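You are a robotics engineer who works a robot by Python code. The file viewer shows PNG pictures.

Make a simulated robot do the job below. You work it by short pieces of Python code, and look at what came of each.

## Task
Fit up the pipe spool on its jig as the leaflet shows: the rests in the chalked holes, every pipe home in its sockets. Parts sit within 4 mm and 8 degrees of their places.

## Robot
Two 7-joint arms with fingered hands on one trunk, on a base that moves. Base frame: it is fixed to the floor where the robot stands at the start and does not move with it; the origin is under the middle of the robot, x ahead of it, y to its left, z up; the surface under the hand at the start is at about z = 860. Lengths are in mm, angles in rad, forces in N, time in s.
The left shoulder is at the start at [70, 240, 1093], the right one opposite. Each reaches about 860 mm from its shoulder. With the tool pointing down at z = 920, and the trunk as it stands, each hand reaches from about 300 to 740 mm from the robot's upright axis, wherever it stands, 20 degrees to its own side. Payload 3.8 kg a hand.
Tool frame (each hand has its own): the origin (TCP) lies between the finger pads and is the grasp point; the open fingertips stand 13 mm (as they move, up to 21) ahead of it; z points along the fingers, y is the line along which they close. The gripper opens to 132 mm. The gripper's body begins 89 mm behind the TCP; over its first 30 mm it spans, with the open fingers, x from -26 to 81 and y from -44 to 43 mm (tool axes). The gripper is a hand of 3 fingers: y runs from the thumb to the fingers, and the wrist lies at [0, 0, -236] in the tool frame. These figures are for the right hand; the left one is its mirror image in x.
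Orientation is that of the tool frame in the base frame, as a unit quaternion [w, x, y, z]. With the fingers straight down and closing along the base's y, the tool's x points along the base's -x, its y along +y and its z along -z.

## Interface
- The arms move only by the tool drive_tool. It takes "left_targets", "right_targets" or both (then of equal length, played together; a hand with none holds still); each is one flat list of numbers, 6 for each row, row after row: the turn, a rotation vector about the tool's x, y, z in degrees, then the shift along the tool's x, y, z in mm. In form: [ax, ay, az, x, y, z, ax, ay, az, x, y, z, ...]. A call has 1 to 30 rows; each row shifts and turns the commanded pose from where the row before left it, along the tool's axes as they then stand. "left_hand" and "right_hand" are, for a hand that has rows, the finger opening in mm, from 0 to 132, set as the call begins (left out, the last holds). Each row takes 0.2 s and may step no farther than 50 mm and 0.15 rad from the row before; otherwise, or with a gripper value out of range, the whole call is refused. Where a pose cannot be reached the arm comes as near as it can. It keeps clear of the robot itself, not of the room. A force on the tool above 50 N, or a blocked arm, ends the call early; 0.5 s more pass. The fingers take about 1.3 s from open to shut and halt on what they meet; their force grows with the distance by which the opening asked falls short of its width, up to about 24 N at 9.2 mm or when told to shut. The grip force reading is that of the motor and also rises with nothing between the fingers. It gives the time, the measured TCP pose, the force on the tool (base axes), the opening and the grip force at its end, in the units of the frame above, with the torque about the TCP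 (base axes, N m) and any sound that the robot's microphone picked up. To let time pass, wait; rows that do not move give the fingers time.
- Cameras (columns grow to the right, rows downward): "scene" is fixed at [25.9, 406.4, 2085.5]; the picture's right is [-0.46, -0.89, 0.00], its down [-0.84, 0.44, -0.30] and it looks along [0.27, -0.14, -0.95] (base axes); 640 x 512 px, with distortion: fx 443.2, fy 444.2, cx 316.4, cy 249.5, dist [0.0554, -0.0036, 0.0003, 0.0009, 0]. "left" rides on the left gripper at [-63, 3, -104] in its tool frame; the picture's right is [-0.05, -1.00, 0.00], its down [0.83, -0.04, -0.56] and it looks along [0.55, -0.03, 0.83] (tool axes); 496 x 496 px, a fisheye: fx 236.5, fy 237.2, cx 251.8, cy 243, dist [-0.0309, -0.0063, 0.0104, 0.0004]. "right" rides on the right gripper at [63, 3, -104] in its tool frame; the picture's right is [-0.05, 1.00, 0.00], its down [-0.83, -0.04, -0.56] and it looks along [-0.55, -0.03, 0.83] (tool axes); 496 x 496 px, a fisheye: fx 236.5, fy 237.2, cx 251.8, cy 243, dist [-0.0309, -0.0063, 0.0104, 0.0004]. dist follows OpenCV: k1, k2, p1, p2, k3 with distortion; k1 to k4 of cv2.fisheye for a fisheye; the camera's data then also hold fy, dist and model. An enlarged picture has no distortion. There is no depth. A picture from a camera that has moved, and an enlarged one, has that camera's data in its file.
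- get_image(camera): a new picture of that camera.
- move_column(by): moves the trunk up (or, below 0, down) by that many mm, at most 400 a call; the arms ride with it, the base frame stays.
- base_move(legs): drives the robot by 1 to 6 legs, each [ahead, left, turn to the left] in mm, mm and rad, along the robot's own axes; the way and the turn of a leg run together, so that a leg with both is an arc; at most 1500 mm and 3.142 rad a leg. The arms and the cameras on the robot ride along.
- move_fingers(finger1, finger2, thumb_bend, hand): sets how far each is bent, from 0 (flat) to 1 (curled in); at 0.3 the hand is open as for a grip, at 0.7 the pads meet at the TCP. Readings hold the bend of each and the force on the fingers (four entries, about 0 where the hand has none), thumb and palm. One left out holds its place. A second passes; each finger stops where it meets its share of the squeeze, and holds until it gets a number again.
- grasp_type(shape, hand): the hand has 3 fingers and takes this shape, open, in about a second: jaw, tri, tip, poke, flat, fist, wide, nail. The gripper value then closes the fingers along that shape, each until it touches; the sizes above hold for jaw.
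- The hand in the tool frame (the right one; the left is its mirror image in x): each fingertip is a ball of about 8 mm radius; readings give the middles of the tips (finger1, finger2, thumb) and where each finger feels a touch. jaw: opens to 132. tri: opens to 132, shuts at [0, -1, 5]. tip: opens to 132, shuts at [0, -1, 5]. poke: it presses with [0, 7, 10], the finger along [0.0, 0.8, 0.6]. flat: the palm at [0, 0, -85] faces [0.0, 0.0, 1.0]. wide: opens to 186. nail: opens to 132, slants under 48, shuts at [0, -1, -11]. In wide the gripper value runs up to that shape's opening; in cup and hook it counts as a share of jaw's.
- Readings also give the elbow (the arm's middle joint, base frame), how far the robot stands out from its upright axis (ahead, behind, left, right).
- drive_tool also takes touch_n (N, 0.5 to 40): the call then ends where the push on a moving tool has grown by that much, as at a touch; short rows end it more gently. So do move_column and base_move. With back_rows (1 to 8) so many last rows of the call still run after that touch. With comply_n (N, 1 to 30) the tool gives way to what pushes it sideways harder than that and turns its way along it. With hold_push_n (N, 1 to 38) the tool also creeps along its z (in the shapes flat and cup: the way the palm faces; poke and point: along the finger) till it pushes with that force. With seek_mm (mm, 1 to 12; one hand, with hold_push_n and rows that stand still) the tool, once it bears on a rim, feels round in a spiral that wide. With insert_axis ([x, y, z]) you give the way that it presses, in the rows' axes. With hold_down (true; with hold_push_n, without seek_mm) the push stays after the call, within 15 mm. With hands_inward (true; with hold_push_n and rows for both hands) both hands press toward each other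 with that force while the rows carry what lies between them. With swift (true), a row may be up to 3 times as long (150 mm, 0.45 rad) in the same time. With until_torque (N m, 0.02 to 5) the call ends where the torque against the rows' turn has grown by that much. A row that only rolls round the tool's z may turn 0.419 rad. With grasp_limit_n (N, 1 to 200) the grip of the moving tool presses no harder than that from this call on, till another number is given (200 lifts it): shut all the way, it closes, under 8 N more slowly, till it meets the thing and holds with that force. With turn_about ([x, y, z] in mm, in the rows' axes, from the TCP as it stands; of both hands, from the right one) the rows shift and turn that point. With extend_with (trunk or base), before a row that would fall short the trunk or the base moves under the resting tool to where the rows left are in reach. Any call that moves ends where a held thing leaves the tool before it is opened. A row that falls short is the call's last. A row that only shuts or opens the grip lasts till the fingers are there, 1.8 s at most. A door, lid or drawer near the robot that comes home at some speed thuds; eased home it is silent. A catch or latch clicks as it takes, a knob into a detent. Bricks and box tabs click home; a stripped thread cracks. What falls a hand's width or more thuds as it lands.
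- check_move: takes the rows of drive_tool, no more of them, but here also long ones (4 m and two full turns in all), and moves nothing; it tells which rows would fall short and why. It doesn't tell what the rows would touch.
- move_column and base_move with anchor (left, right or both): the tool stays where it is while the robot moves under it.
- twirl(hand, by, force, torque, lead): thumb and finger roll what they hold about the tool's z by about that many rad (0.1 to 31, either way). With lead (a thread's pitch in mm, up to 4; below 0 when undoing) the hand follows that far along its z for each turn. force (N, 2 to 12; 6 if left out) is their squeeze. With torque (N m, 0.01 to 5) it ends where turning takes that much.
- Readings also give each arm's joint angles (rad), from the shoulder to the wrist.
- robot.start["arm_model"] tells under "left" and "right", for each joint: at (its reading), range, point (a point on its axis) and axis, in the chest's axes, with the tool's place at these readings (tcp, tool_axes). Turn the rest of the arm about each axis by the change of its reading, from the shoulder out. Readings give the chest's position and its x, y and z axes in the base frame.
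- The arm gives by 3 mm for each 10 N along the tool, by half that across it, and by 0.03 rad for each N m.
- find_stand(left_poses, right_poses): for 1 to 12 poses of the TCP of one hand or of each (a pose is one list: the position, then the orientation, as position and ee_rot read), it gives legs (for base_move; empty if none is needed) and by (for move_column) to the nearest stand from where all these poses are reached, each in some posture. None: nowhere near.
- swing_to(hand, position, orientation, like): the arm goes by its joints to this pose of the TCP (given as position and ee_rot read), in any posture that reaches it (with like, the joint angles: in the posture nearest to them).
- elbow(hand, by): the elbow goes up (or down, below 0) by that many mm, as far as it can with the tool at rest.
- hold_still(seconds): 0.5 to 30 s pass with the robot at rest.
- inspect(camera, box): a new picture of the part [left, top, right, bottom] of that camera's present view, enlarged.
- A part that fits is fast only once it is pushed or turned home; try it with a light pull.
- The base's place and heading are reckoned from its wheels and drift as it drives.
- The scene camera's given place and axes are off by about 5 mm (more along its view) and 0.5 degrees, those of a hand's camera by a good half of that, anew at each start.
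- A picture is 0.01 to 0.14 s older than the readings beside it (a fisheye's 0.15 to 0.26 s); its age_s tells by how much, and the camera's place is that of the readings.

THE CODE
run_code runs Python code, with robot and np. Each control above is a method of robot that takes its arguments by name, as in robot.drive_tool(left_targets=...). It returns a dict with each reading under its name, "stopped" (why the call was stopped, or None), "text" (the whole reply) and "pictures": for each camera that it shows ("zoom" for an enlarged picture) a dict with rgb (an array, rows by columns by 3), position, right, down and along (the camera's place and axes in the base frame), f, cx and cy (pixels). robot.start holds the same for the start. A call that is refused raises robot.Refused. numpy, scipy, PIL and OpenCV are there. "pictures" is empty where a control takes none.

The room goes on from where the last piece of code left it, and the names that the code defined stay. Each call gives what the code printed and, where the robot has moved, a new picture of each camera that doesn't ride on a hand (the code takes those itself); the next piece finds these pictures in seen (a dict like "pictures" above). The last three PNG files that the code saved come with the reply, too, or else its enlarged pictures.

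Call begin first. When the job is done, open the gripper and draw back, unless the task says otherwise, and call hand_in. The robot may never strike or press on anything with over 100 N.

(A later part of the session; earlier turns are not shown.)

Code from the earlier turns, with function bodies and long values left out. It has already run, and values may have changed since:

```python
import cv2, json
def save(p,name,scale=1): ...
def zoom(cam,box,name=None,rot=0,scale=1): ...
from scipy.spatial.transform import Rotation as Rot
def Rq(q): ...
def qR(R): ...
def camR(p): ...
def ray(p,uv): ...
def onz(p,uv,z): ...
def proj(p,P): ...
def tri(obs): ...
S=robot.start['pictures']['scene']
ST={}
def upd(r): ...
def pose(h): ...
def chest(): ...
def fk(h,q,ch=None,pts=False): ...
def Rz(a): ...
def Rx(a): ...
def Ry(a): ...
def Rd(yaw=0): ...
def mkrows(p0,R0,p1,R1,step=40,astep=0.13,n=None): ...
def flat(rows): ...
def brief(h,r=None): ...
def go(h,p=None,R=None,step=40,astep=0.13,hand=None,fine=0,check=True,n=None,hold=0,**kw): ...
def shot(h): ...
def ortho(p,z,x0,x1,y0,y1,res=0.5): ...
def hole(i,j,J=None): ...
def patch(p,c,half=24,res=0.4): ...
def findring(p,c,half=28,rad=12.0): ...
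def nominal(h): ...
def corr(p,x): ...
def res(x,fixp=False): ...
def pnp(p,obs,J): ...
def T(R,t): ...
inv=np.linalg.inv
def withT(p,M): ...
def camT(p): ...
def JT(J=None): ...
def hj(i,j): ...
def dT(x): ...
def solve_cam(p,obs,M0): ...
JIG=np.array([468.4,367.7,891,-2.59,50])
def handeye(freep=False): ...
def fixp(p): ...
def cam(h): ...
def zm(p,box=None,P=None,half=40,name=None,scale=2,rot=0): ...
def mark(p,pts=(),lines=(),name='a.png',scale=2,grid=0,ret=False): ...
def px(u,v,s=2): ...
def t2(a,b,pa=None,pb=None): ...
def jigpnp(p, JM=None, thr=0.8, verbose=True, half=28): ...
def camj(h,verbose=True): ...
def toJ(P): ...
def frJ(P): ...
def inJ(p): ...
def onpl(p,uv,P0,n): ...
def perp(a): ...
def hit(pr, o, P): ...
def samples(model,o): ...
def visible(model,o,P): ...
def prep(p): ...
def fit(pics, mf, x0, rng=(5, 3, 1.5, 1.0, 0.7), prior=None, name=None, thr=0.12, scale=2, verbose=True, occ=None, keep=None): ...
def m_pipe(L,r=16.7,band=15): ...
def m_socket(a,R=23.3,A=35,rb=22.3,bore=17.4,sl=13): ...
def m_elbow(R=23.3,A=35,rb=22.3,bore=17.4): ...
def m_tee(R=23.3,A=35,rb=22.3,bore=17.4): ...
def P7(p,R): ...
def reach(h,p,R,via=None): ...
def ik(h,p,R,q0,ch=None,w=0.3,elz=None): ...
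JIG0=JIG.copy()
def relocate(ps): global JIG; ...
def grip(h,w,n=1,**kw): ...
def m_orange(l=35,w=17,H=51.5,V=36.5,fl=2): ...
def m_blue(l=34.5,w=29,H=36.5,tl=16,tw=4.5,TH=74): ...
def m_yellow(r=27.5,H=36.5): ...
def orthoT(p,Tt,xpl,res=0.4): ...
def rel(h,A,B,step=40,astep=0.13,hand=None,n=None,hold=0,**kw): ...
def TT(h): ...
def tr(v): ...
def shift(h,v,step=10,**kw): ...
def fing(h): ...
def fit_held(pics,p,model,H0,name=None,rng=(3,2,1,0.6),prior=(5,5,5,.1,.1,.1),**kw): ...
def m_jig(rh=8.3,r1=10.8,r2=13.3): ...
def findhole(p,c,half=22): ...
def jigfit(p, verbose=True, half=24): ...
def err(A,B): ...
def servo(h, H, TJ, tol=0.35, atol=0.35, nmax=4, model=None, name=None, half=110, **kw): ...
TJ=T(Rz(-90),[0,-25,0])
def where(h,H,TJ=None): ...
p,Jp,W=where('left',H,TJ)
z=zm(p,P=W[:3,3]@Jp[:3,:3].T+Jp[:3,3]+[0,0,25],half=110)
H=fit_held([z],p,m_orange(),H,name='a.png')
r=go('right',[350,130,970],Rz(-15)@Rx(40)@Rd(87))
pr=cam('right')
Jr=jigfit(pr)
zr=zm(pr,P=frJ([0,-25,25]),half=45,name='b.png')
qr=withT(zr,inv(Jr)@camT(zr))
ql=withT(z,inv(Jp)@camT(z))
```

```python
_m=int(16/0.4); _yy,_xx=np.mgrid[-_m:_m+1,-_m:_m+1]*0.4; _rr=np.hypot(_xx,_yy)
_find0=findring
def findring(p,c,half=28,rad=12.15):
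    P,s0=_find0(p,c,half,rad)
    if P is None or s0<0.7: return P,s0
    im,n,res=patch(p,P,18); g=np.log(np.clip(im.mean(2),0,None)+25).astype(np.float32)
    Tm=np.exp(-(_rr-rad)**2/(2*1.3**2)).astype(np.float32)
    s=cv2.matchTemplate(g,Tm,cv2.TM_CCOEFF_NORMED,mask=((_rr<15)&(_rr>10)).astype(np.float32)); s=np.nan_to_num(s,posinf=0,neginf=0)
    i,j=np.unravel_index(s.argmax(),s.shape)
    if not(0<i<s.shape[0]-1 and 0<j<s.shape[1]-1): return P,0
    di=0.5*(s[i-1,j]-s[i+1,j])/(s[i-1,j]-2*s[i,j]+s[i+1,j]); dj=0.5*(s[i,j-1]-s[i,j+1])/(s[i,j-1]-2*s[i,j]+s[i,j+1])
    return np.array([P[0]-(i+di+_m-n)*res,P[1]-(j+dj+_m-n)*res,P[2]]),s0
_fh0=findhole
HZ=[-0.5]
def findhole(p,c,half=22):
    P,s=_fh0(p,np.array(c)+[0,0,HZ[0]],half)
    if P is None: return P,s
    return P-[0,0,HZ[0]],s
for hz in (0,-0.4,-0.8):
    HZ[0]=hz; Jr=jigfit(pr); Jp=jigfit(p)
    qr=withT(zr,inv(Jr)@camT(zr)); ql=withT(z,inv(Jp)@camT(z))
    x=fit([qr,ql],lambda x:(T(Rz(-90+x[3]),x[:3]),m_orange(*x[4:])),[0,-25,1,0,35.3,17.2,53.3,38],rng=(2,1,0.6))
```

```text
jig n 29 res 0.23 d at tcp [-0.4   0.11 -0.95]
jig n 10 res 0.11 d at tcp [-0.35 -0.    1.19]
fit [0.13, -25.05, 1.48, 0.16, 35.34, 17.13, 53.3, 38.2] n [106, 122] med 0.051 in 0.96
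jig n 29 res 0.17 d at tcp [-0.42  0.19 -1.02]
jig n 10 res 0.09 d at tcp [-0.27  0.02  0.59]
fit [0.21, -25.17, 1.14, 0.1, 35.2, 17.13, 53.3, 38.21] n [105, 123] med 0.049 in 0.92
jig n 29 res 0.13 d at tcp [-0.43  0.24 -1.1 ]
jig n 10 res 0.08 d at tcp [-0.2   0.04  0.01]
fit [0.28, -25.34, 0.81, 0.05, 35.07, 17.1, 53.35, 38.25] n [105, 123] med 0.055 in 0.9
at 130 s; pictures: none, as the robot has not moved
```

```python
HZ[0]=-1.0
MO=m_orange(35,17.05,53.3,38.3)
r=go('right',[350,10,1060],Rx(15)@Rd(70)); r=go('right',[320,-200,1080],Rd(0))
grip('left',55); r=shift('left',[0,0,50],step=15); r=shift('left',[0,0,85],step=40)
def yaw_of(h): R=pose(h)[1]; return np.degrees(np.arctan2(-R[0,1],R[1,1]))
def fetch_rest(xy,model,gz,opn,yaw=-2.4,fitang=True,name='a.png',zlook=1015,up=25):
    h='left'
    r=go(h,[xy[0],xy[1],1090],Rd(yaw),hand=opn); r=go(h,[xy[0],xy[1],zlook],Rd(yaw))
    p=cam(h); z=zm(p,P=[xy[0],xy[1],915],half=85)
    O=fit([z],lambda x:(T(Rz(x[3]),x[:3]),model),[xy[0],xy[1],882.5,-2.4],rng=(5,3,1.5,0.7),name=name,prior=[9,9,0.7,9 if fitang else 0.01])
    if np.hypot(O[0]-xy[0],O[1]-xy[1])>6 or abs(O[2]-882.5)>3: raise RuntimeError('odd fit')
    G=T(Rd(O[3]-(-2.4)+yaw),[O[0],O[1],O[2]+gz])
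    r=rel(h,p['Tt'],tr([0,0,50])@G); r=rel(h,tr([0,0,50])@G,G,step=10,touch_n=6); print(brief(h,r))
    if r['stopped']: raise RuntimeError('touched')
    r=grip(h,0); print(fing(h))
    r=shift(h,[0,0,30],step=6); r=shift(h,[0,0,1090-pose(h)[0][2]],step=35); print(brief(h,r))
    p=cam(h); H0=inv(G)@T(Rz(O[3]),O[:3]); z=zm(p,P=(p['Tt']@H0)[:3,3]+[0,0,up],half=115)
    return fit_held([z],p,model,H0,name=name,prior=(5,5,3,.1,.1,.1 if fitang else 1e-4))
def seat_rest(H,TJ,model,name='b.png',opn=55,release=True,half=110):
    h='left'; G=JT()@TJ@inv(H)
    r=go(h,[G[0,3],G[1,3],1090],G[:3,:3]); r=go(h,G[:3,3]+[0,0,70],G[:3,:3]); r=go(h,G[:3,3]+[0,0,25],G[:3,:3],step=15,touch_n=6)
    if r['stopped']: raise RuntimeError('touched')
    p,Jp,H=servo(h,H,tr([0,0,20])@TJ,tol=0.6,atol=0.5,nmax=3)
    r=shift(h,[0,0,-26],step=2,touch_n=8); print(brief(h,r)[:150])
    p,Jp,W=where(h,H,TJ)
    z=zm(p,P=(Jp@W)[:3,3]+[0,0,25],half=half); H=fit([z],lambda x:(p['Tt']@H@dT(np.r_[x,0,0,0]),model),[0,0,0],rng=(2,1,.6),name=name,prior=[3,3,3],verbose=False); print('slip',H)
    if W[2,3]<2.2 and release:
        grip(h,opn); shift(h,[0,0,50],step=15); shift(h,[0,0,1090-pose(h)[0][2]],step=40); print('released'); return True
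    print('NOT released'); return False
H=fetch_rest([482,559.5],MO,38,52)
seat_rest(H,T(Rz(-90),[0,-225,0]),MO)
```

```text
fit [482.21, 560.32, 880.81, -2.45] n [132] med 0.058 in 0.96
left p=[482.3 561.1 920. ] z=[ 0.  0. -1.] yaw=-2.6 F=[-0.5, -0.4, -0.3] T=[-0.01, 0.02, 0.01] w=52.3 gf=0.0
w=28.7 gf=23.6 ff=[10.5, 10.4, 0.1, 0.1, 21.8, 0.1] tips=[[-11.1, 21.5, 5.6], [12.4, 21.4, 5.0], [-0.5, -22.8, 3.6]]
left p=[ 482.7  561.3 1090.1] z=[ 0.  0. -1.] yaw=-2.6 F=[0.6, 0.1, -3.9] T=[0.0, 0.0, -0.01] w=28.6 gf=24.4
held delta [ 0.29 -0.99 -1.82] [-0.68  0.24  0.18]
jig n 16 res 0.09 d at tcp [-1.21  0.46 -1.07]
 err [-0.4  -1.1   3.62] [ 0.38 -0.02  0.05]
 err [ 0.77  0.3  -0.32] [ 0.34 -0.05  0.05]
 err [-0.06 -0.74  0.73] [-0.33 -0.28  0.08]
 err [-0.64 -0.51 -0.44] [-0.07  0.21  0.04]
left p=[461.1 147.7 932.4] z=[ 0.01 -0.01 -1.  ] yaw=-92.4 F=[-0.1, -0.3, -1.1] T=[0.02, 0.03, -0.01] w=28.6 gf=24.5 STOP: stopped in row 13 (left han
 at [-0.24  0.86  0.03] [-0.17  0.2   0.06] F [0.89, -0.03, -0.43] T [-0.01, -0.01, 0.01]
slip [ 0.28 -0.89  0.53]
released
at 167 s; pictures: scene, a.png, b.png
```

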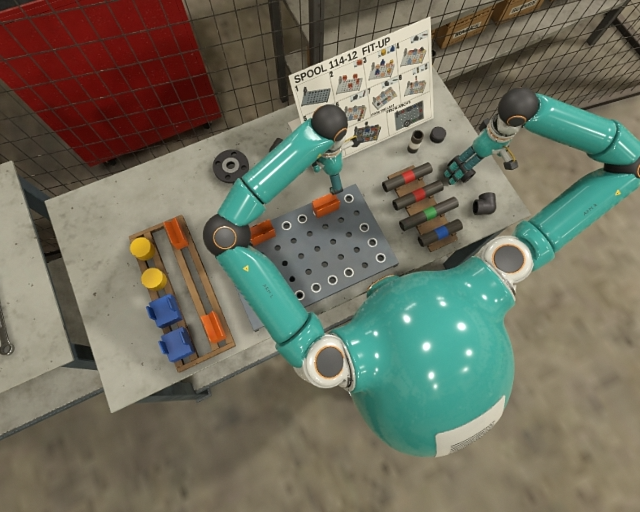

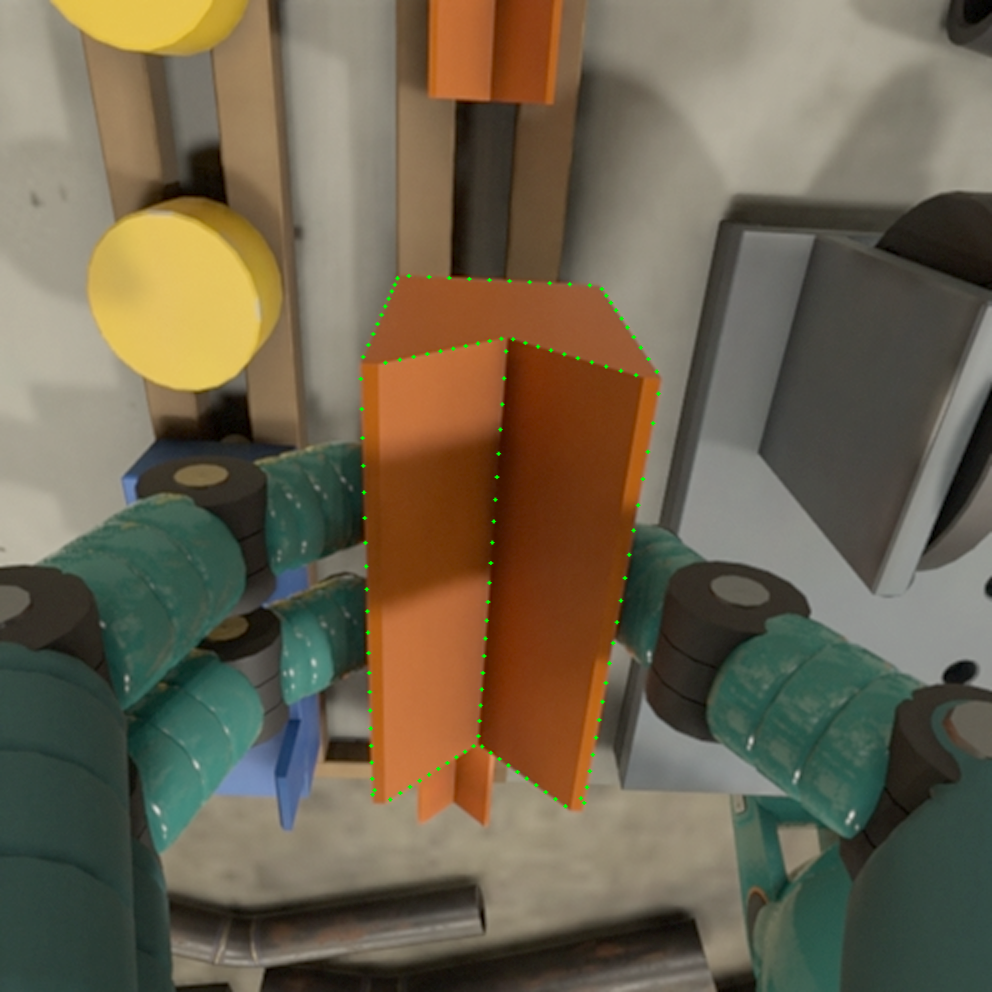

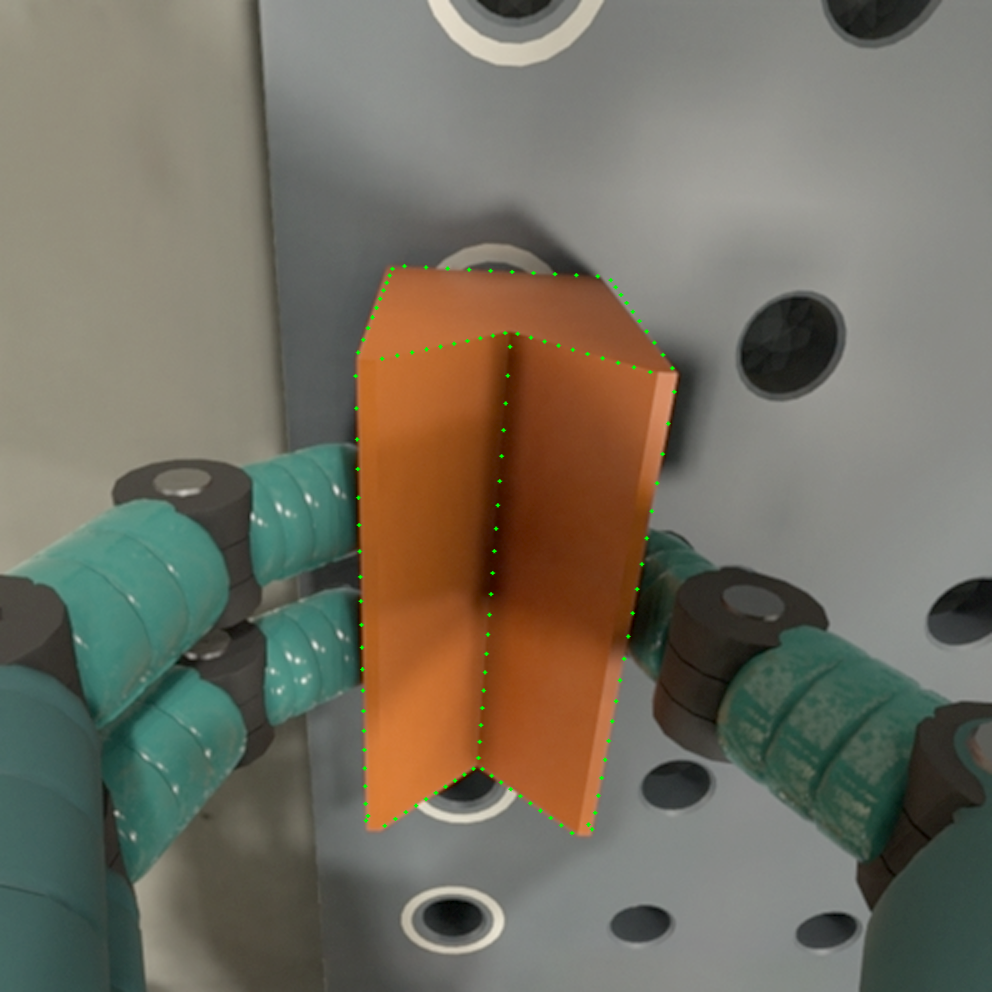

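```python
H=fetch_rest([577,556.3],MO,38,52)
seat_rest(H,T(Rz(0),[-125,-300,0]),MO)
import os; os.remove('a.png')
```

```text
fit [578.02, 556.35, 881.07, -2.36] n [130] med 0.046 in 0.98
left p=[577.4 554.5 918.7] z=[-0.  0. -1.] yaw=-2.6 F=[0.2, -0.4, -0.7] T=[-0.02, 0.04, 0.0] w=51.7 gf=0.0
w=30.0 gf=24.1 ff=[10.8, 10.8, 0.0, 0.0, 21.1, 0.1] tips=[[-11.6, 23.0, 4.9], [12.0, 23.5, 4.3], [0.4, -22.6, 4.4]]
left p=[ 576.9  554.1 1089.5] z=[-0.  0. -1.] yaw=-2.6 F=[1.0, -0.3, -3.3] T=[-0.03, -0.03, 0.0] w=30.3 gf=24.0
held delta [ 0.5   0.11 -0.02] [-0.55  0.18  0.39]
jig n 10 res 0.1 d at tcp [-0.9   0.29 -0.21]
 err [0.44 0.44 5.67] [-0.25 -0.11  0.05]
 err [ 0.66  1.15 -0.04] [0.35 0.18 0.07]
 err [-0.61  0.62  0.16] [0.36 0.2  0.05]
 err [-0.68 -0.61 -0.37] [-0.22 -0.04  0.02]
left p=[330.7  74.5 936.3] z=[ 0.01  0.01 -1.  ] yaw=-2.6 F=[1.1, 0.7, -1.8] T=[0.04, -0.04, -0.02] w=29.8 gf=24.2 STOP: stopped in row 11 (left hand)
 at [-0.1  -0.69  4.97] [-0.03 -0.19 -0.01] F [-0.29, 0.25, -0.78] T [0.02, 0.0, 0.03]
slip [ 0.59 -0.22 -5.19]
NOT released
at 193 s; pictures: scene, b.png
```

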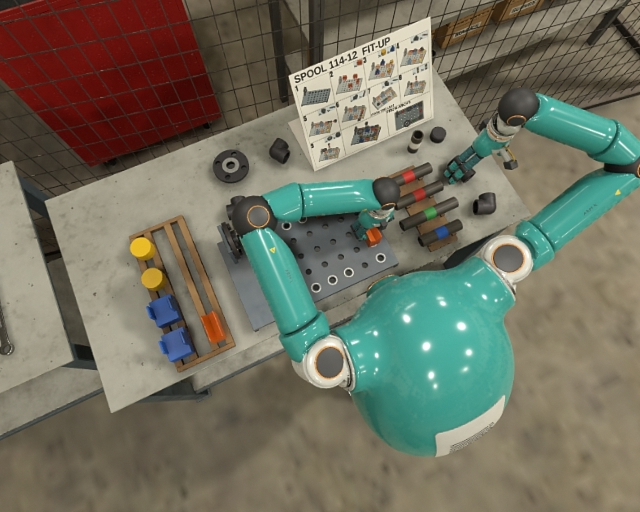

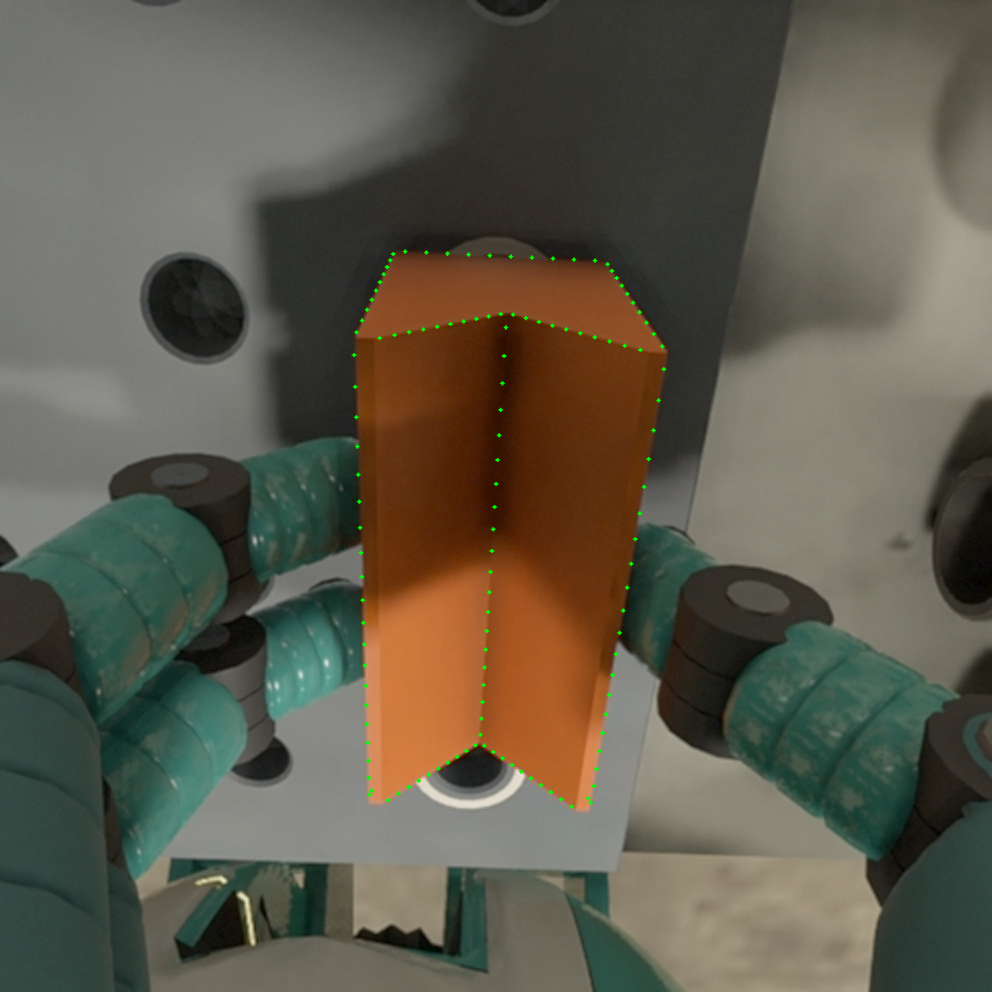

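```python
grip('left',55); shift('left',[0,0,50],step=15); shift('left',[0,0,1090-pose('left')[0][2]],step=40)
def seat_rest(H,TJ,model,name='b.png',opn=55,release=True,half=110,fitang=True):
    h='left'; G=JT()@TJ@inv(H); pri=(5,5,5,.05,.05,.05 if fitang else 1e-4)
    r=go(h,[G[0,3],G[1,3],1090],G[:3,:3],step=30); r=go(h,G[:3,3]+[0,0,70],G[:3,:3],step=30); r=go(h,G[:3,3]+[0,0,32],G[:3,:3],step=15,touch_n=6)
    if r['stopped']: raise RuntimeError('touched')
    p=cam(h); z=zm(p,P=(p['Tt']@H)[:3,3]+[0,0,25],half=half); H=fit_held([z],p,model,H,rng=(4,3,2,1,.6),prior=pri)
    p,Jp,H=servo(h,H,tr([0,0,21])@TJ,tol=0.6,atol=0.5,nmax=3)
    r=shift(h,[0,0,-28],step=2,touch_n=8); print(brief(h,r)[:150])
    p,Jp,W=where(h,H,TJ)
    z=zm(p,P=(Jp@W)[:3,3]+[0,0,25],half=half); H=fit_held([z],p,model,H,name=name,prior=pri); W=inv(Jp)@p['Tt']@H; print('final',*err(W,TJ))
    if W[2,3]<2.2 and release:
        grip(h,opn); shift(h,[0,0,50],step=15); shift(h,[0,0,1090-pose(h)[0][2]],step=40); print('released'); return True
    print('NOT released'); return False
H=fetch_rest([293,568],MO,38,52)
seat_rest(H,T(Rz(-90),[-200,-175,0]),MO)
os.remove('a.png')
```

```text
fit [289.54, 567.4, 880.85, -2.41] n [133] med 0.064 in 0.98
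left p=[290.7 566.3 919.2] z=[ 0.01  0.   -1.  ] yaw=-2.2 F=[0.6, 0.4, -0.3] T=[-0.03, 0.01, 0.0] w=52.1 gf=0.1
w=29.6 gf=23.4 ff=[10.6, 10.9, 0.1, 0.0, 21.7, 0.0] tips=[[-11.7, 22.9, 4.5], [11.5, 23.5, 5.2], [0.3, -21.6, 4.3]]
left p=[ 290.3  566.3 1090.8] z=[ 0.01  0.   -1.  ] yaw=-2.4 F=[0.2, 0.7, -3.0] T=[0.01, 0.04, 0.03] w=29.3 gf=24.1
held delta [0.23 0.4  0.7 ] [-0.66  0.45  0.07]
held delta [ 0.17 -0.17  0.14] [-0.17  0.19  0.07]
jig n 13 res 0.16 d at tcp [-1.4   1.58 -0.57]
 err [ 0.36  0.18 12.19] [-0.    0.12  0.28]
 err [ 1.07  0.15 -0.14] [-0.    0.05 -0.2 ]
 err [ 0.09 -0.69 -0.54] [ 0.01  0.06 -0.2 ]
 err [-0.24  0.78 -0.42] [0.04 0.03 0.3 ]
left p=[263.  206.1 942.6] z=[ 0.02 -0.01 -1.  ] yaw=-92.1 F=[-2.8, 0.2, -4.0] T=[-0.04, 0.17, 0.07] w=29.2 gf=23.5 STOP: stopped in row 7 (left hand)
 at [ 1.91  2.06 14.21] [-0.2  -0.39  0.4 ] F [-3.36, -0.09, -3.51] T [-0.05, 0.15, 0.05]
held delta [ 0.78 -1.07 -0.2 ] [-1.47 -1.33  0.37]
final [ 0.84  1.27 14.  ] [-1.53  1.07  0.77]
NOT released
at 223 s; hardest press of base, trunk or arm so far: 59 N; pictures: scene, b.png
```

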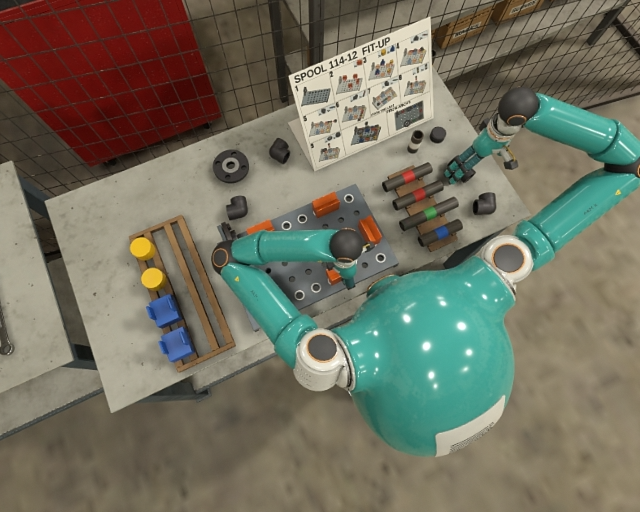

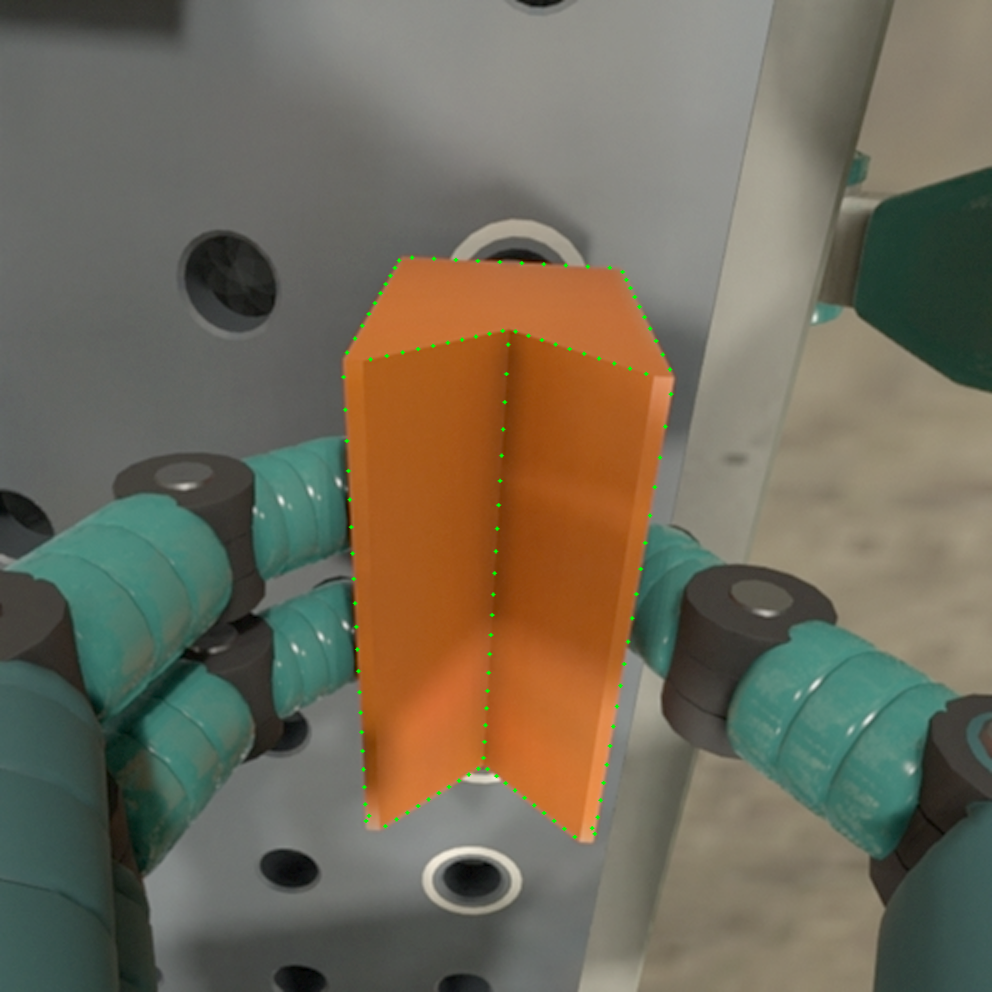

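```python
print(ST['left_elbow'],ST['left_joint angles'],ST['chest position'],ST['chest axes'])
r=shift('left',[0,0,25],step=4); print(brief('left',r),ST['left_elbow'],ST['left_joint angles'])
r=shift('left',[0,0,60],step=15); print(brief('left',r),ST['left_elbow'],ST['left_joint angles'])
z=zoom('scene',[170,180,400,340],'a.png',0,1.5)
```

```text
[387.9, 446.0, 1053.3] [1.662, 0.667, -0.752, 2.51, -1.363, 1.991, -1.005] [33.7, 132.6, 1102.6] [[0.9159, -0.0003, -0.4014], [0.0004, 1.0, 0.0002], [0.4014, -0.0003, 0.9159]]
left p=[263.3 207.4 968.4] z=[ 0.02 -0.01 -1.  ] yaw=-92.1 F=[0.1, -1.2, -2.8] T=[-0.01, -0.01, 0.02] w=28.6 gf=24.2 [386.3, 467.5, 1128.0] [1.866, 0.812, -0.866, 2.489, -1.257, 1.794, -1.058]
left p=[ 261.4  205.6 1027.7] z=[ 0.02 -0.01 -1.  ] yaw=-92.1 F=[0.3, -0.6, -2.7] T=[0.04, 0.01, 0.0] w=28.6 gf=24.3 [373.6, 474.6, 1192.4] [2.084, 0.888, -0.838, 2.398, -1.045, 1.761, -1.105]
at 227 s; hardest press of base, trunk or arm so far: 59 N; pictures: scene, a.png
```

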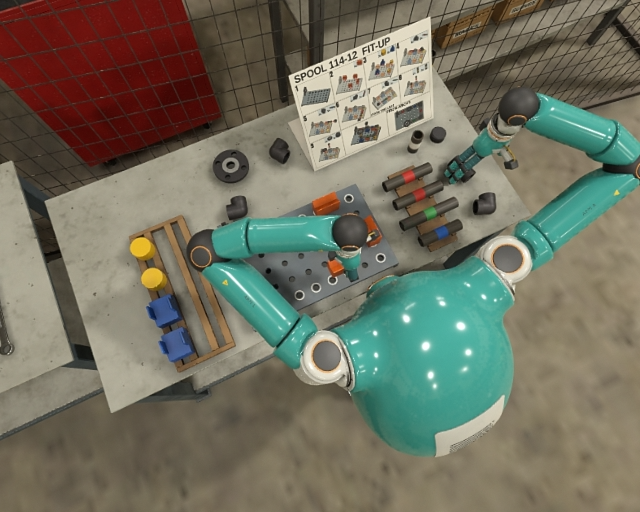

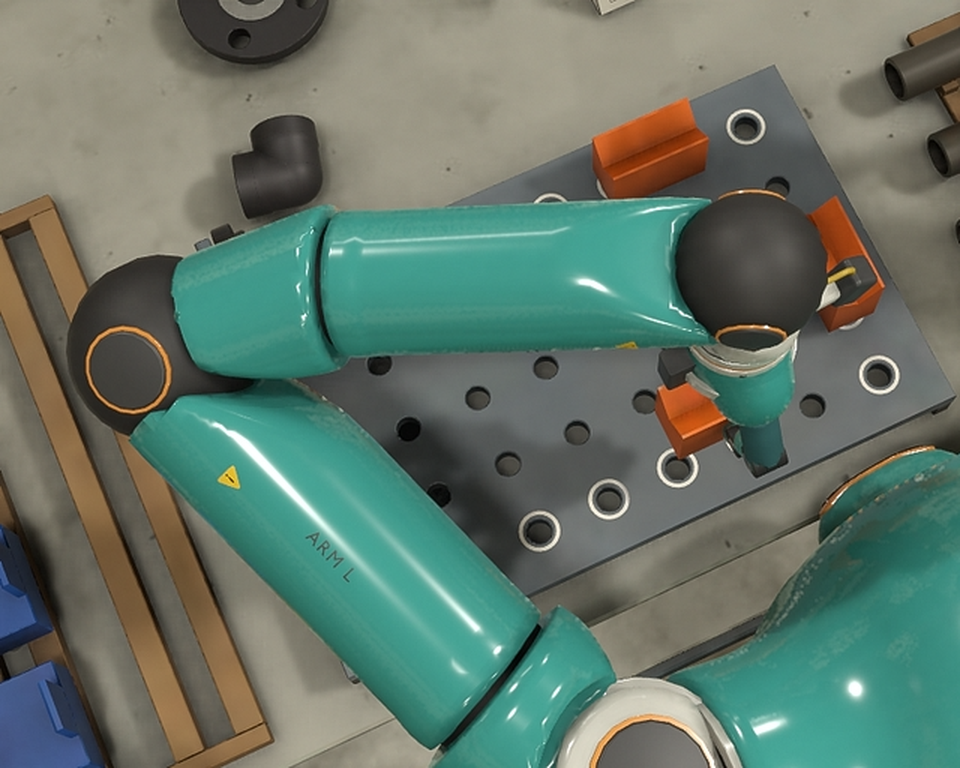

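```python
def predict(h,p,R):
    p0,R0=pose(h); q=np.array(ST[h+'_joint angles'],float); n=max(1,int(np.linalg.norm(p-p0)/80)+1); rv=Rot.from_matrix(R0.T@R).as_rotvec(); out=[]
    for k in range(1,n+1):
        q,e,el=ik(h,p0+(p-p0)*k/n,R0@Rot.from_rotvec(rv*k/n).as_matrix(),q); out.append((q,e,el))
    return out
ELMIN=[1110]
def guard(h,p,R):
    for q,e,el in predict(h,np.array(p,float),R):
        if q[3]>2.42 and q[3]>ST[h+'_joint angles'][3]+0.005 or (el[2]<ELMIN[0] and el[0]>170): raise RuntimeError(f'guard: q={q} elbow={el}')
_go0=go
def go(h,p=None,R=None,guarded=True,**kw):
    p0,R0=pose(h)
    if guarded: guard(h,p0 if p is None else p,R0 if R is None else R)
    r=_go0(h,p,R,**kw)
    el=ST[h+'_elbow']
    if el[2]<ELMIN[0] and el[0]>170: raise RuntimeError(f'elbow low {el}')
    return r
r=go('left',[330,205,1070],guarded=False)
r=upd(robot.base_move(legs=[[-120,0,0]])); print(r['stopped'],ST['robot x, y, heading'])
ps=[]
r=go('left',[330,150,1060],Rd(-92)); ps.append(cam('left'))
r=go('left',[340,220,1070],Rd(-60)); ps.append(cam('left'))
r=go('left',[400,240,1060],Rd(-30)); ps.append(cam('left'))
def relocate(ps):
    global JIG
    for it in range(2):
        Js=[]
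        for p in ps:
            Jp=jigfit(p,verbose=False,half=34 if it==0 else 24)
            if np.allclose(Jp,JT()): continue
            M=inv(Jp)@camT(p); Js.append((np.degrees(np.arctan2(Jp[1,0],Jp[0,0])),camT(p)[:3,3],M[:3,3]))
        yaw=np.mean([j[0] for j in Js]); ts=np.array([j[1]-Rz(yaw)@j[2] for j in Js])
        JIG=np.r_[ts.mean(0),yaw,50]
    print('yaws',np.array([j[0] for j in Js]),'sd',ts.std(0),'JIG',JIG)
relocate(ps)
print(ST['left_elbow'],ST['left_joint angles'])
S1=robot.get_image(camera='scene')['pictures']['scene']
a=S['rgb'][170:340,300:420].astype(int); b=S1['rgb'][170:340,300:420].astype(int)
for Sx in (S,S1):
    print([ (findring(Sx,hole(*ij,JIG0),40)[0]) for ij in [(0,6),(4,6)]])
```

```text
None [-118.4, 133.8, 0.001]
yaws [-2.4  -2.42 -2.47] sd [0.61 0.36 0.35] JIG [466.95 371.41 892.35  -2.43  50.  ]
[238.8, 481.3, 1226.9] [2.199, 0.96, -1.279, 1.513, -1.248, 1.772, -1.012]
[array([460.65,  72.54, 892.03]), array([260.2 ,  81.4 , 892.03])]
[array([460.6 ,  72.61, 892.03]), array([260.26,  81.27, 892.03])]
at 235 s; hardest press of base, trunk or arm so far: 59 N; pictures: scene
```

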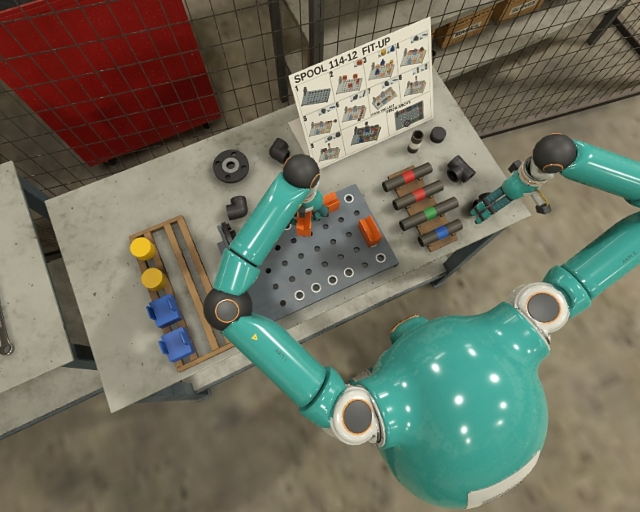

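```python
seat_rest(H,T(Rz(-90),[-200,-175,0]),MO); print(ST['left_elbow'])
```

```text
held delta [ 0.16 -0.71 -0.33] [0.28 0.55 0.2 ]
jig n 9 res 0.17 d at tcp [-0.78  0.34  0.12]
 err [ 0.1  -0.13 11.56] [ 0.15 -0.58  0.1 ]
 err [-0.6   0.56  0.04] [ 0.44 -0.11  0.09]
 err [ 0.33 -0.27  0.23] [-0.03  0.13  0.1 ]
left p=[262.  204.7 929.8] z=[ 0.   -0.02 -1.  ] yaw=-92.7 F=[-1.0, 1.3, -0.9] T=[0.02, 0.03, 0.02] w=29.3 gf=24.0 STOP: stopped in row 14 (left hand)
 at [ 0.28 -0.54  0.15] [-0.04  0.12  0.04] F [-2.13, 1.15, -0.91] T [0.01, 0.04, 0.02]
held delta [-0.14 -0.14  0.37] [-0.48  0.05 -0.04]
final [ 0.15 -0.4   0.53] [ 0.01  0.6  -0.  ]
released
[229.2, 495.9, 1244.4]
at 251 s; hardest press of base, trunk or arm so far: 59 N; pictures: scene, b.png
```

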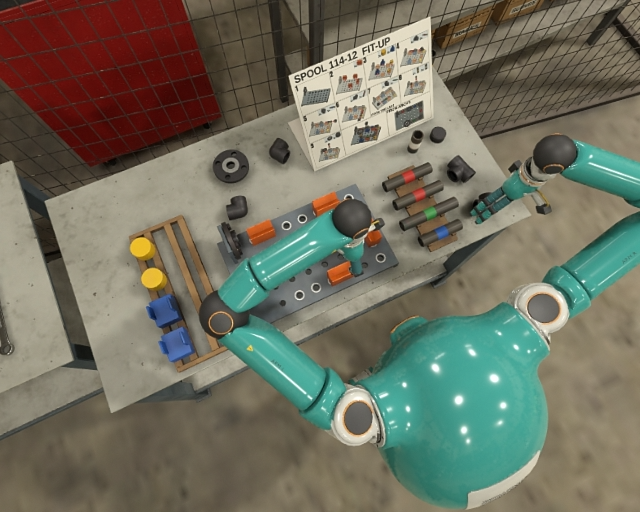

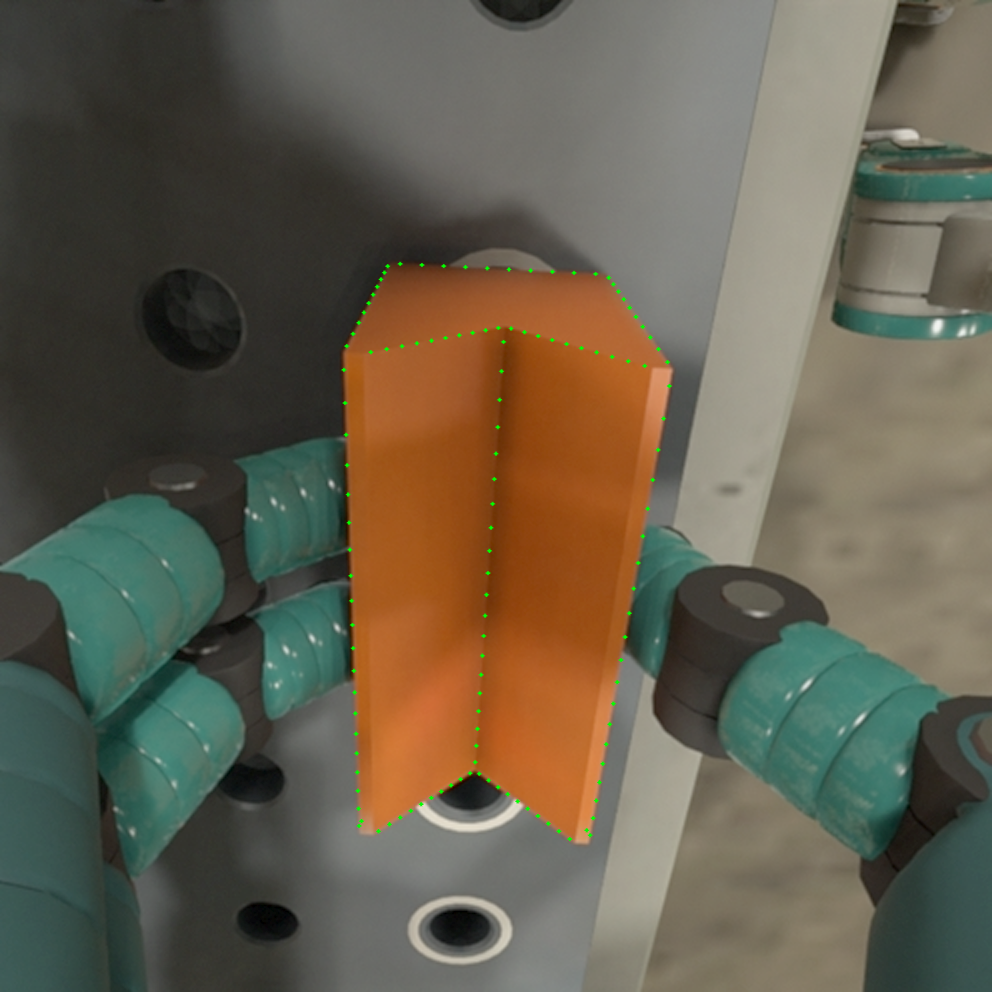

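```python
MB=m_blue(35,28.6,38.8,16,4.4,76)
H=fetch_rest([390.5,662.5],MB,33,78,zlook=1025,up=35)
p=cam('left'); z=zm(p,P=(p['Tt']@H)[:3,3]+[0,0,35],half=125)
x=fit([z],lambda x:(p['Tt']@H@dT(x[:6]),m_blue(35,*x[6:])),[0,0,0,0,0,0,28.6,38.8,16,4.4,76],rng=(2,1,.6),name='a.png',prior=[3,3,3,.05,.05,.05,2,2,2,1,2])
```

```text
fit [388.29, 663.68, 879.81, -2.38] n [147] med 0.123 in 0.85
left p=[388.1 663.  913.3] z=[ 0.  0. -1.] yaw=-2.4 F=[1.0, 0.5, 0.2] T=[-0.01, -0.02, -0.01] w=77.0 gf=0.1
w=53.3 gf=24.8 ff=[11.6, 11.4, 0.0, 0.0, 22.1, 0.1] tips=[[-12.1, 35.8, 5.6], [12.2, 35.9, 5.4], [-0.2, -34.2, 4.2]]
left p=[ 387.9  664.6 1089.9] z=[ 0.  0. -1.] yaw=-2.4 F=[-0.4, -0.3, -5.2] T=[0.01, 0.02, 0.0] w=53.0 gf=24.1
held delta [0.49 0.99 1.24] [-0.    1.6  -0.26]
fit [-0.65, -0.15, -4.34, -0.01, 0.0, 0.01, 29.25, 40.78, 15.89, 5.31, 79.97] n [155] med 0.08 in 0.89
at 265 s; hardest press of base, trunk or arm so far: 59 N; pictures: scene, a.png
```

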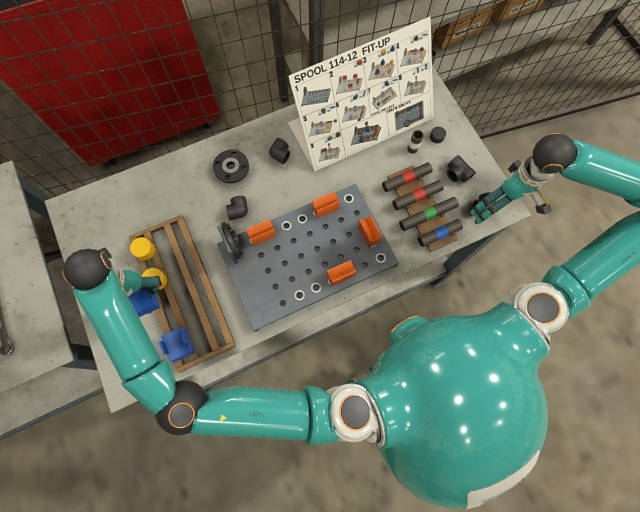

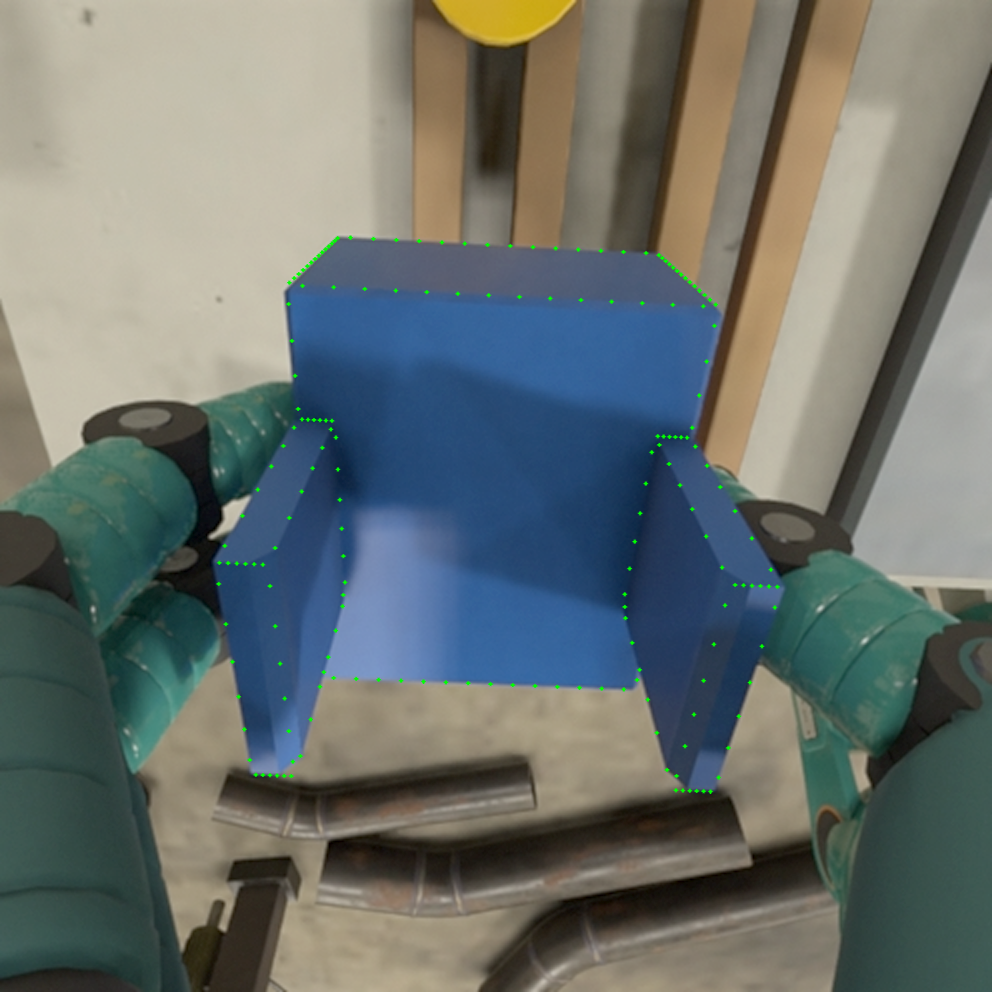

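```python
def m_blue(l=35,w=29,H=38.8,tl=16,tw=5.5,TH=76,c=3):
    m=[('box',[-l,-w,0],[l,w,H],14),('obox',[-tl,-w,H-1],[tl,-w+tw,TH-c]),('obox',[-tl,w-tw,H-1],[tl,w,TH-c])]
    for s in(-1,1):
        prof=[(s*w,H),(s*w,TH),(s*(w-tw+c),TH),(s*(w-tw),TH-c),(s*(w-tw),H)]
        for sx in(-1,1):
            m+=[('seg',[sx*tl,*prof[0]],[sx*tl,*prof[1]],10),('seg',[sx*tl,*prof[3]],[sx*tl,*prof[4]],10),('seg',[sx*tl,*prof[1]],[sx*tl,*prof[2]],3)]
        for k in(1,2,3,4): m.append(('seg',[-tl,*prof[k]],[tl,*prof[k]],8))
    return m
r=go('left',[350,480,1090],Rd(-30),step=30); r=go('left',[370,300,1090],Rd(-70),step=30); r=go('left',[370,280,1030],Rd(-70),step=30)
r=go('right',[300,20,1040],Rx(25)@Rd(80)); print(brief('right',r))
pl=cam('left'); Jl=jigfit(pl); zl=zm(pl,P=(pl['Tt']@H)[:3,3]+[0,0,35],half=125); ql=withT(zl,inv(Jl)@camT(zl))
pr=cam('right'); Jr=jigfit(pr); W=inv(Jl)@pl['Tt']@H; zr=zm(pr,P=(Jr@W)[:3,3]+[0,0,30],half=50); qr=withT(zr,inv(Jr)@camT(zr))
x=fit([ql,qr],lambda x:(W@dT(x[:6]),m_blue(*x[6:])),[0,0,0,0,0,0,35,29,38.8,16,5.5,77,3],rng=(3,2,1,.6),name='a.png',prior=[3,3,3,.05,.05,.05,2,2,2,2,1,2,1],scale=1.5)
```

```text
right p=[ 300.6   19.5 1039.5] z=[-0.    0.42 -0.91] yaw=80.9 F=[0.6, 0.2, -0.5] T=[-0.01, -0.01, 0.01] w=132.1 gf=0.1
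jig n 9 res 0.11 d at tcp [ 0.27 -0.23  0.36]
jig n 15 res 0.09 d at tcp [-0.94  0.65 -0.13]
fit [0.07, -0.34, 0.55, -0.01, -0.01, 0.0, 34.28, 29.53, 37.15, 15.95, 5.8, 75.53, 2.37] n [135, 165] med 0.087 in 0.86
at 273 s; hardest press of base, trunk or arm so far: 59 N; pictures: scene, a.png
```

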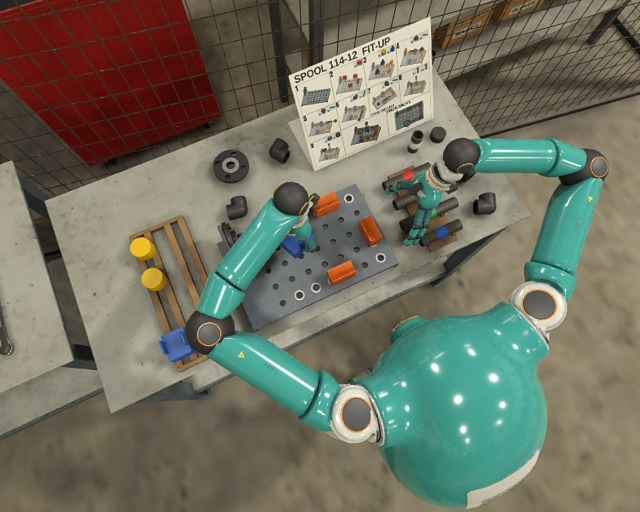

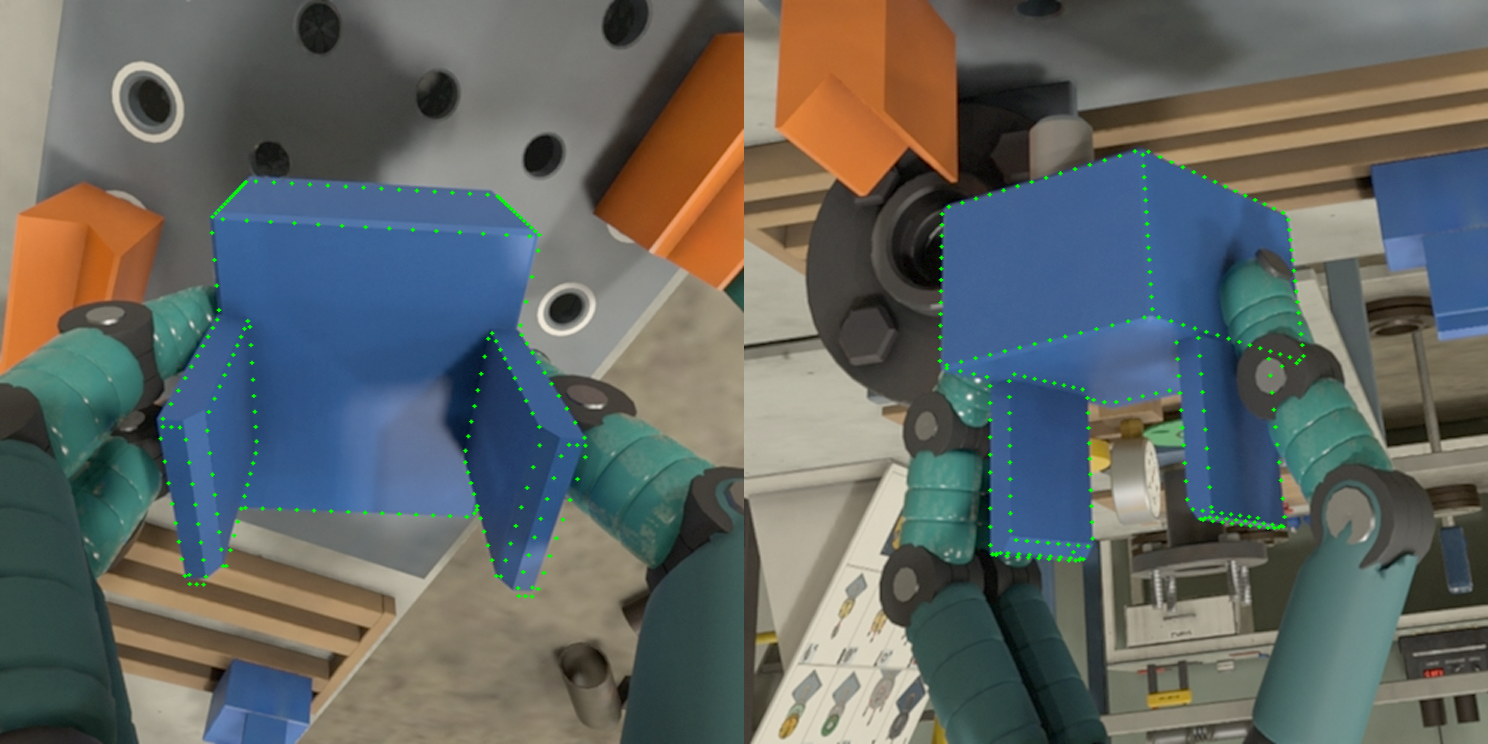

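```python
x=fit([ql,qr],lambda x:(W@dT(x[:6]),m_blue(*x[6:])),x,rng=(2,1.5,1,.6),prior=[3,3,3,.05,.05,.05,2,2,2,2,1,2,1])
MB=m_blue(*x[6:]); H=H@dT(x[:6])
r=go('right',[250,-200,1080],Rd(0))
seat_rest(H,T(Rz(-90),[0,-125,0]),MB,opn=80,half=125); print(ST['left_elbow'])
```

```text
fit [0.06, -0.32, 0.54, -0.01, -0.01, 0.0, 34.29, 29.53, 37.17, 15.94, 5.81, 75.55, 2.4] n [133, 162] med 0.081 in 0.85
held delta [ 0.03 -0.05 -1.01] [-0.3   0.51  0.2 ]
jig n 8 res 0.08 d at tcp [0.04 0.73 0.23]
 err [ 0.44 -0.94 11.48] [0.51 0.08 0.24]
 err [-0.45  0.24 -0.73] [-0.1  -0.14  0.17]
left p=[459.3 248.1 924.4] z=[ 0.01 -0.03 -1.  ] yaw=-92.2 F=[1.9, 0.1, -2.6] T=[0.04, 0.0, 0.01] w=53.3 gf=23.9 STOP: stopped in row 13 (left hand): 
 at [-0.47  0.89  1.45] [-0.18 -0.24  0.26] F [2.54, -0.73, -3.31] T [0.01, 0.0, 0.0]
held delta [-0.02  0.16 -0.01] [ 0.27  0.25 -0.12]
final [-0.31  0.91  1.44] [ 0.07 -0.51  0.14]
released
[249.4, 448.4, 1226.3]
at 291 s; hardest press of base, trunk or arm so far: 59 N; pictures: scene, b.png
```

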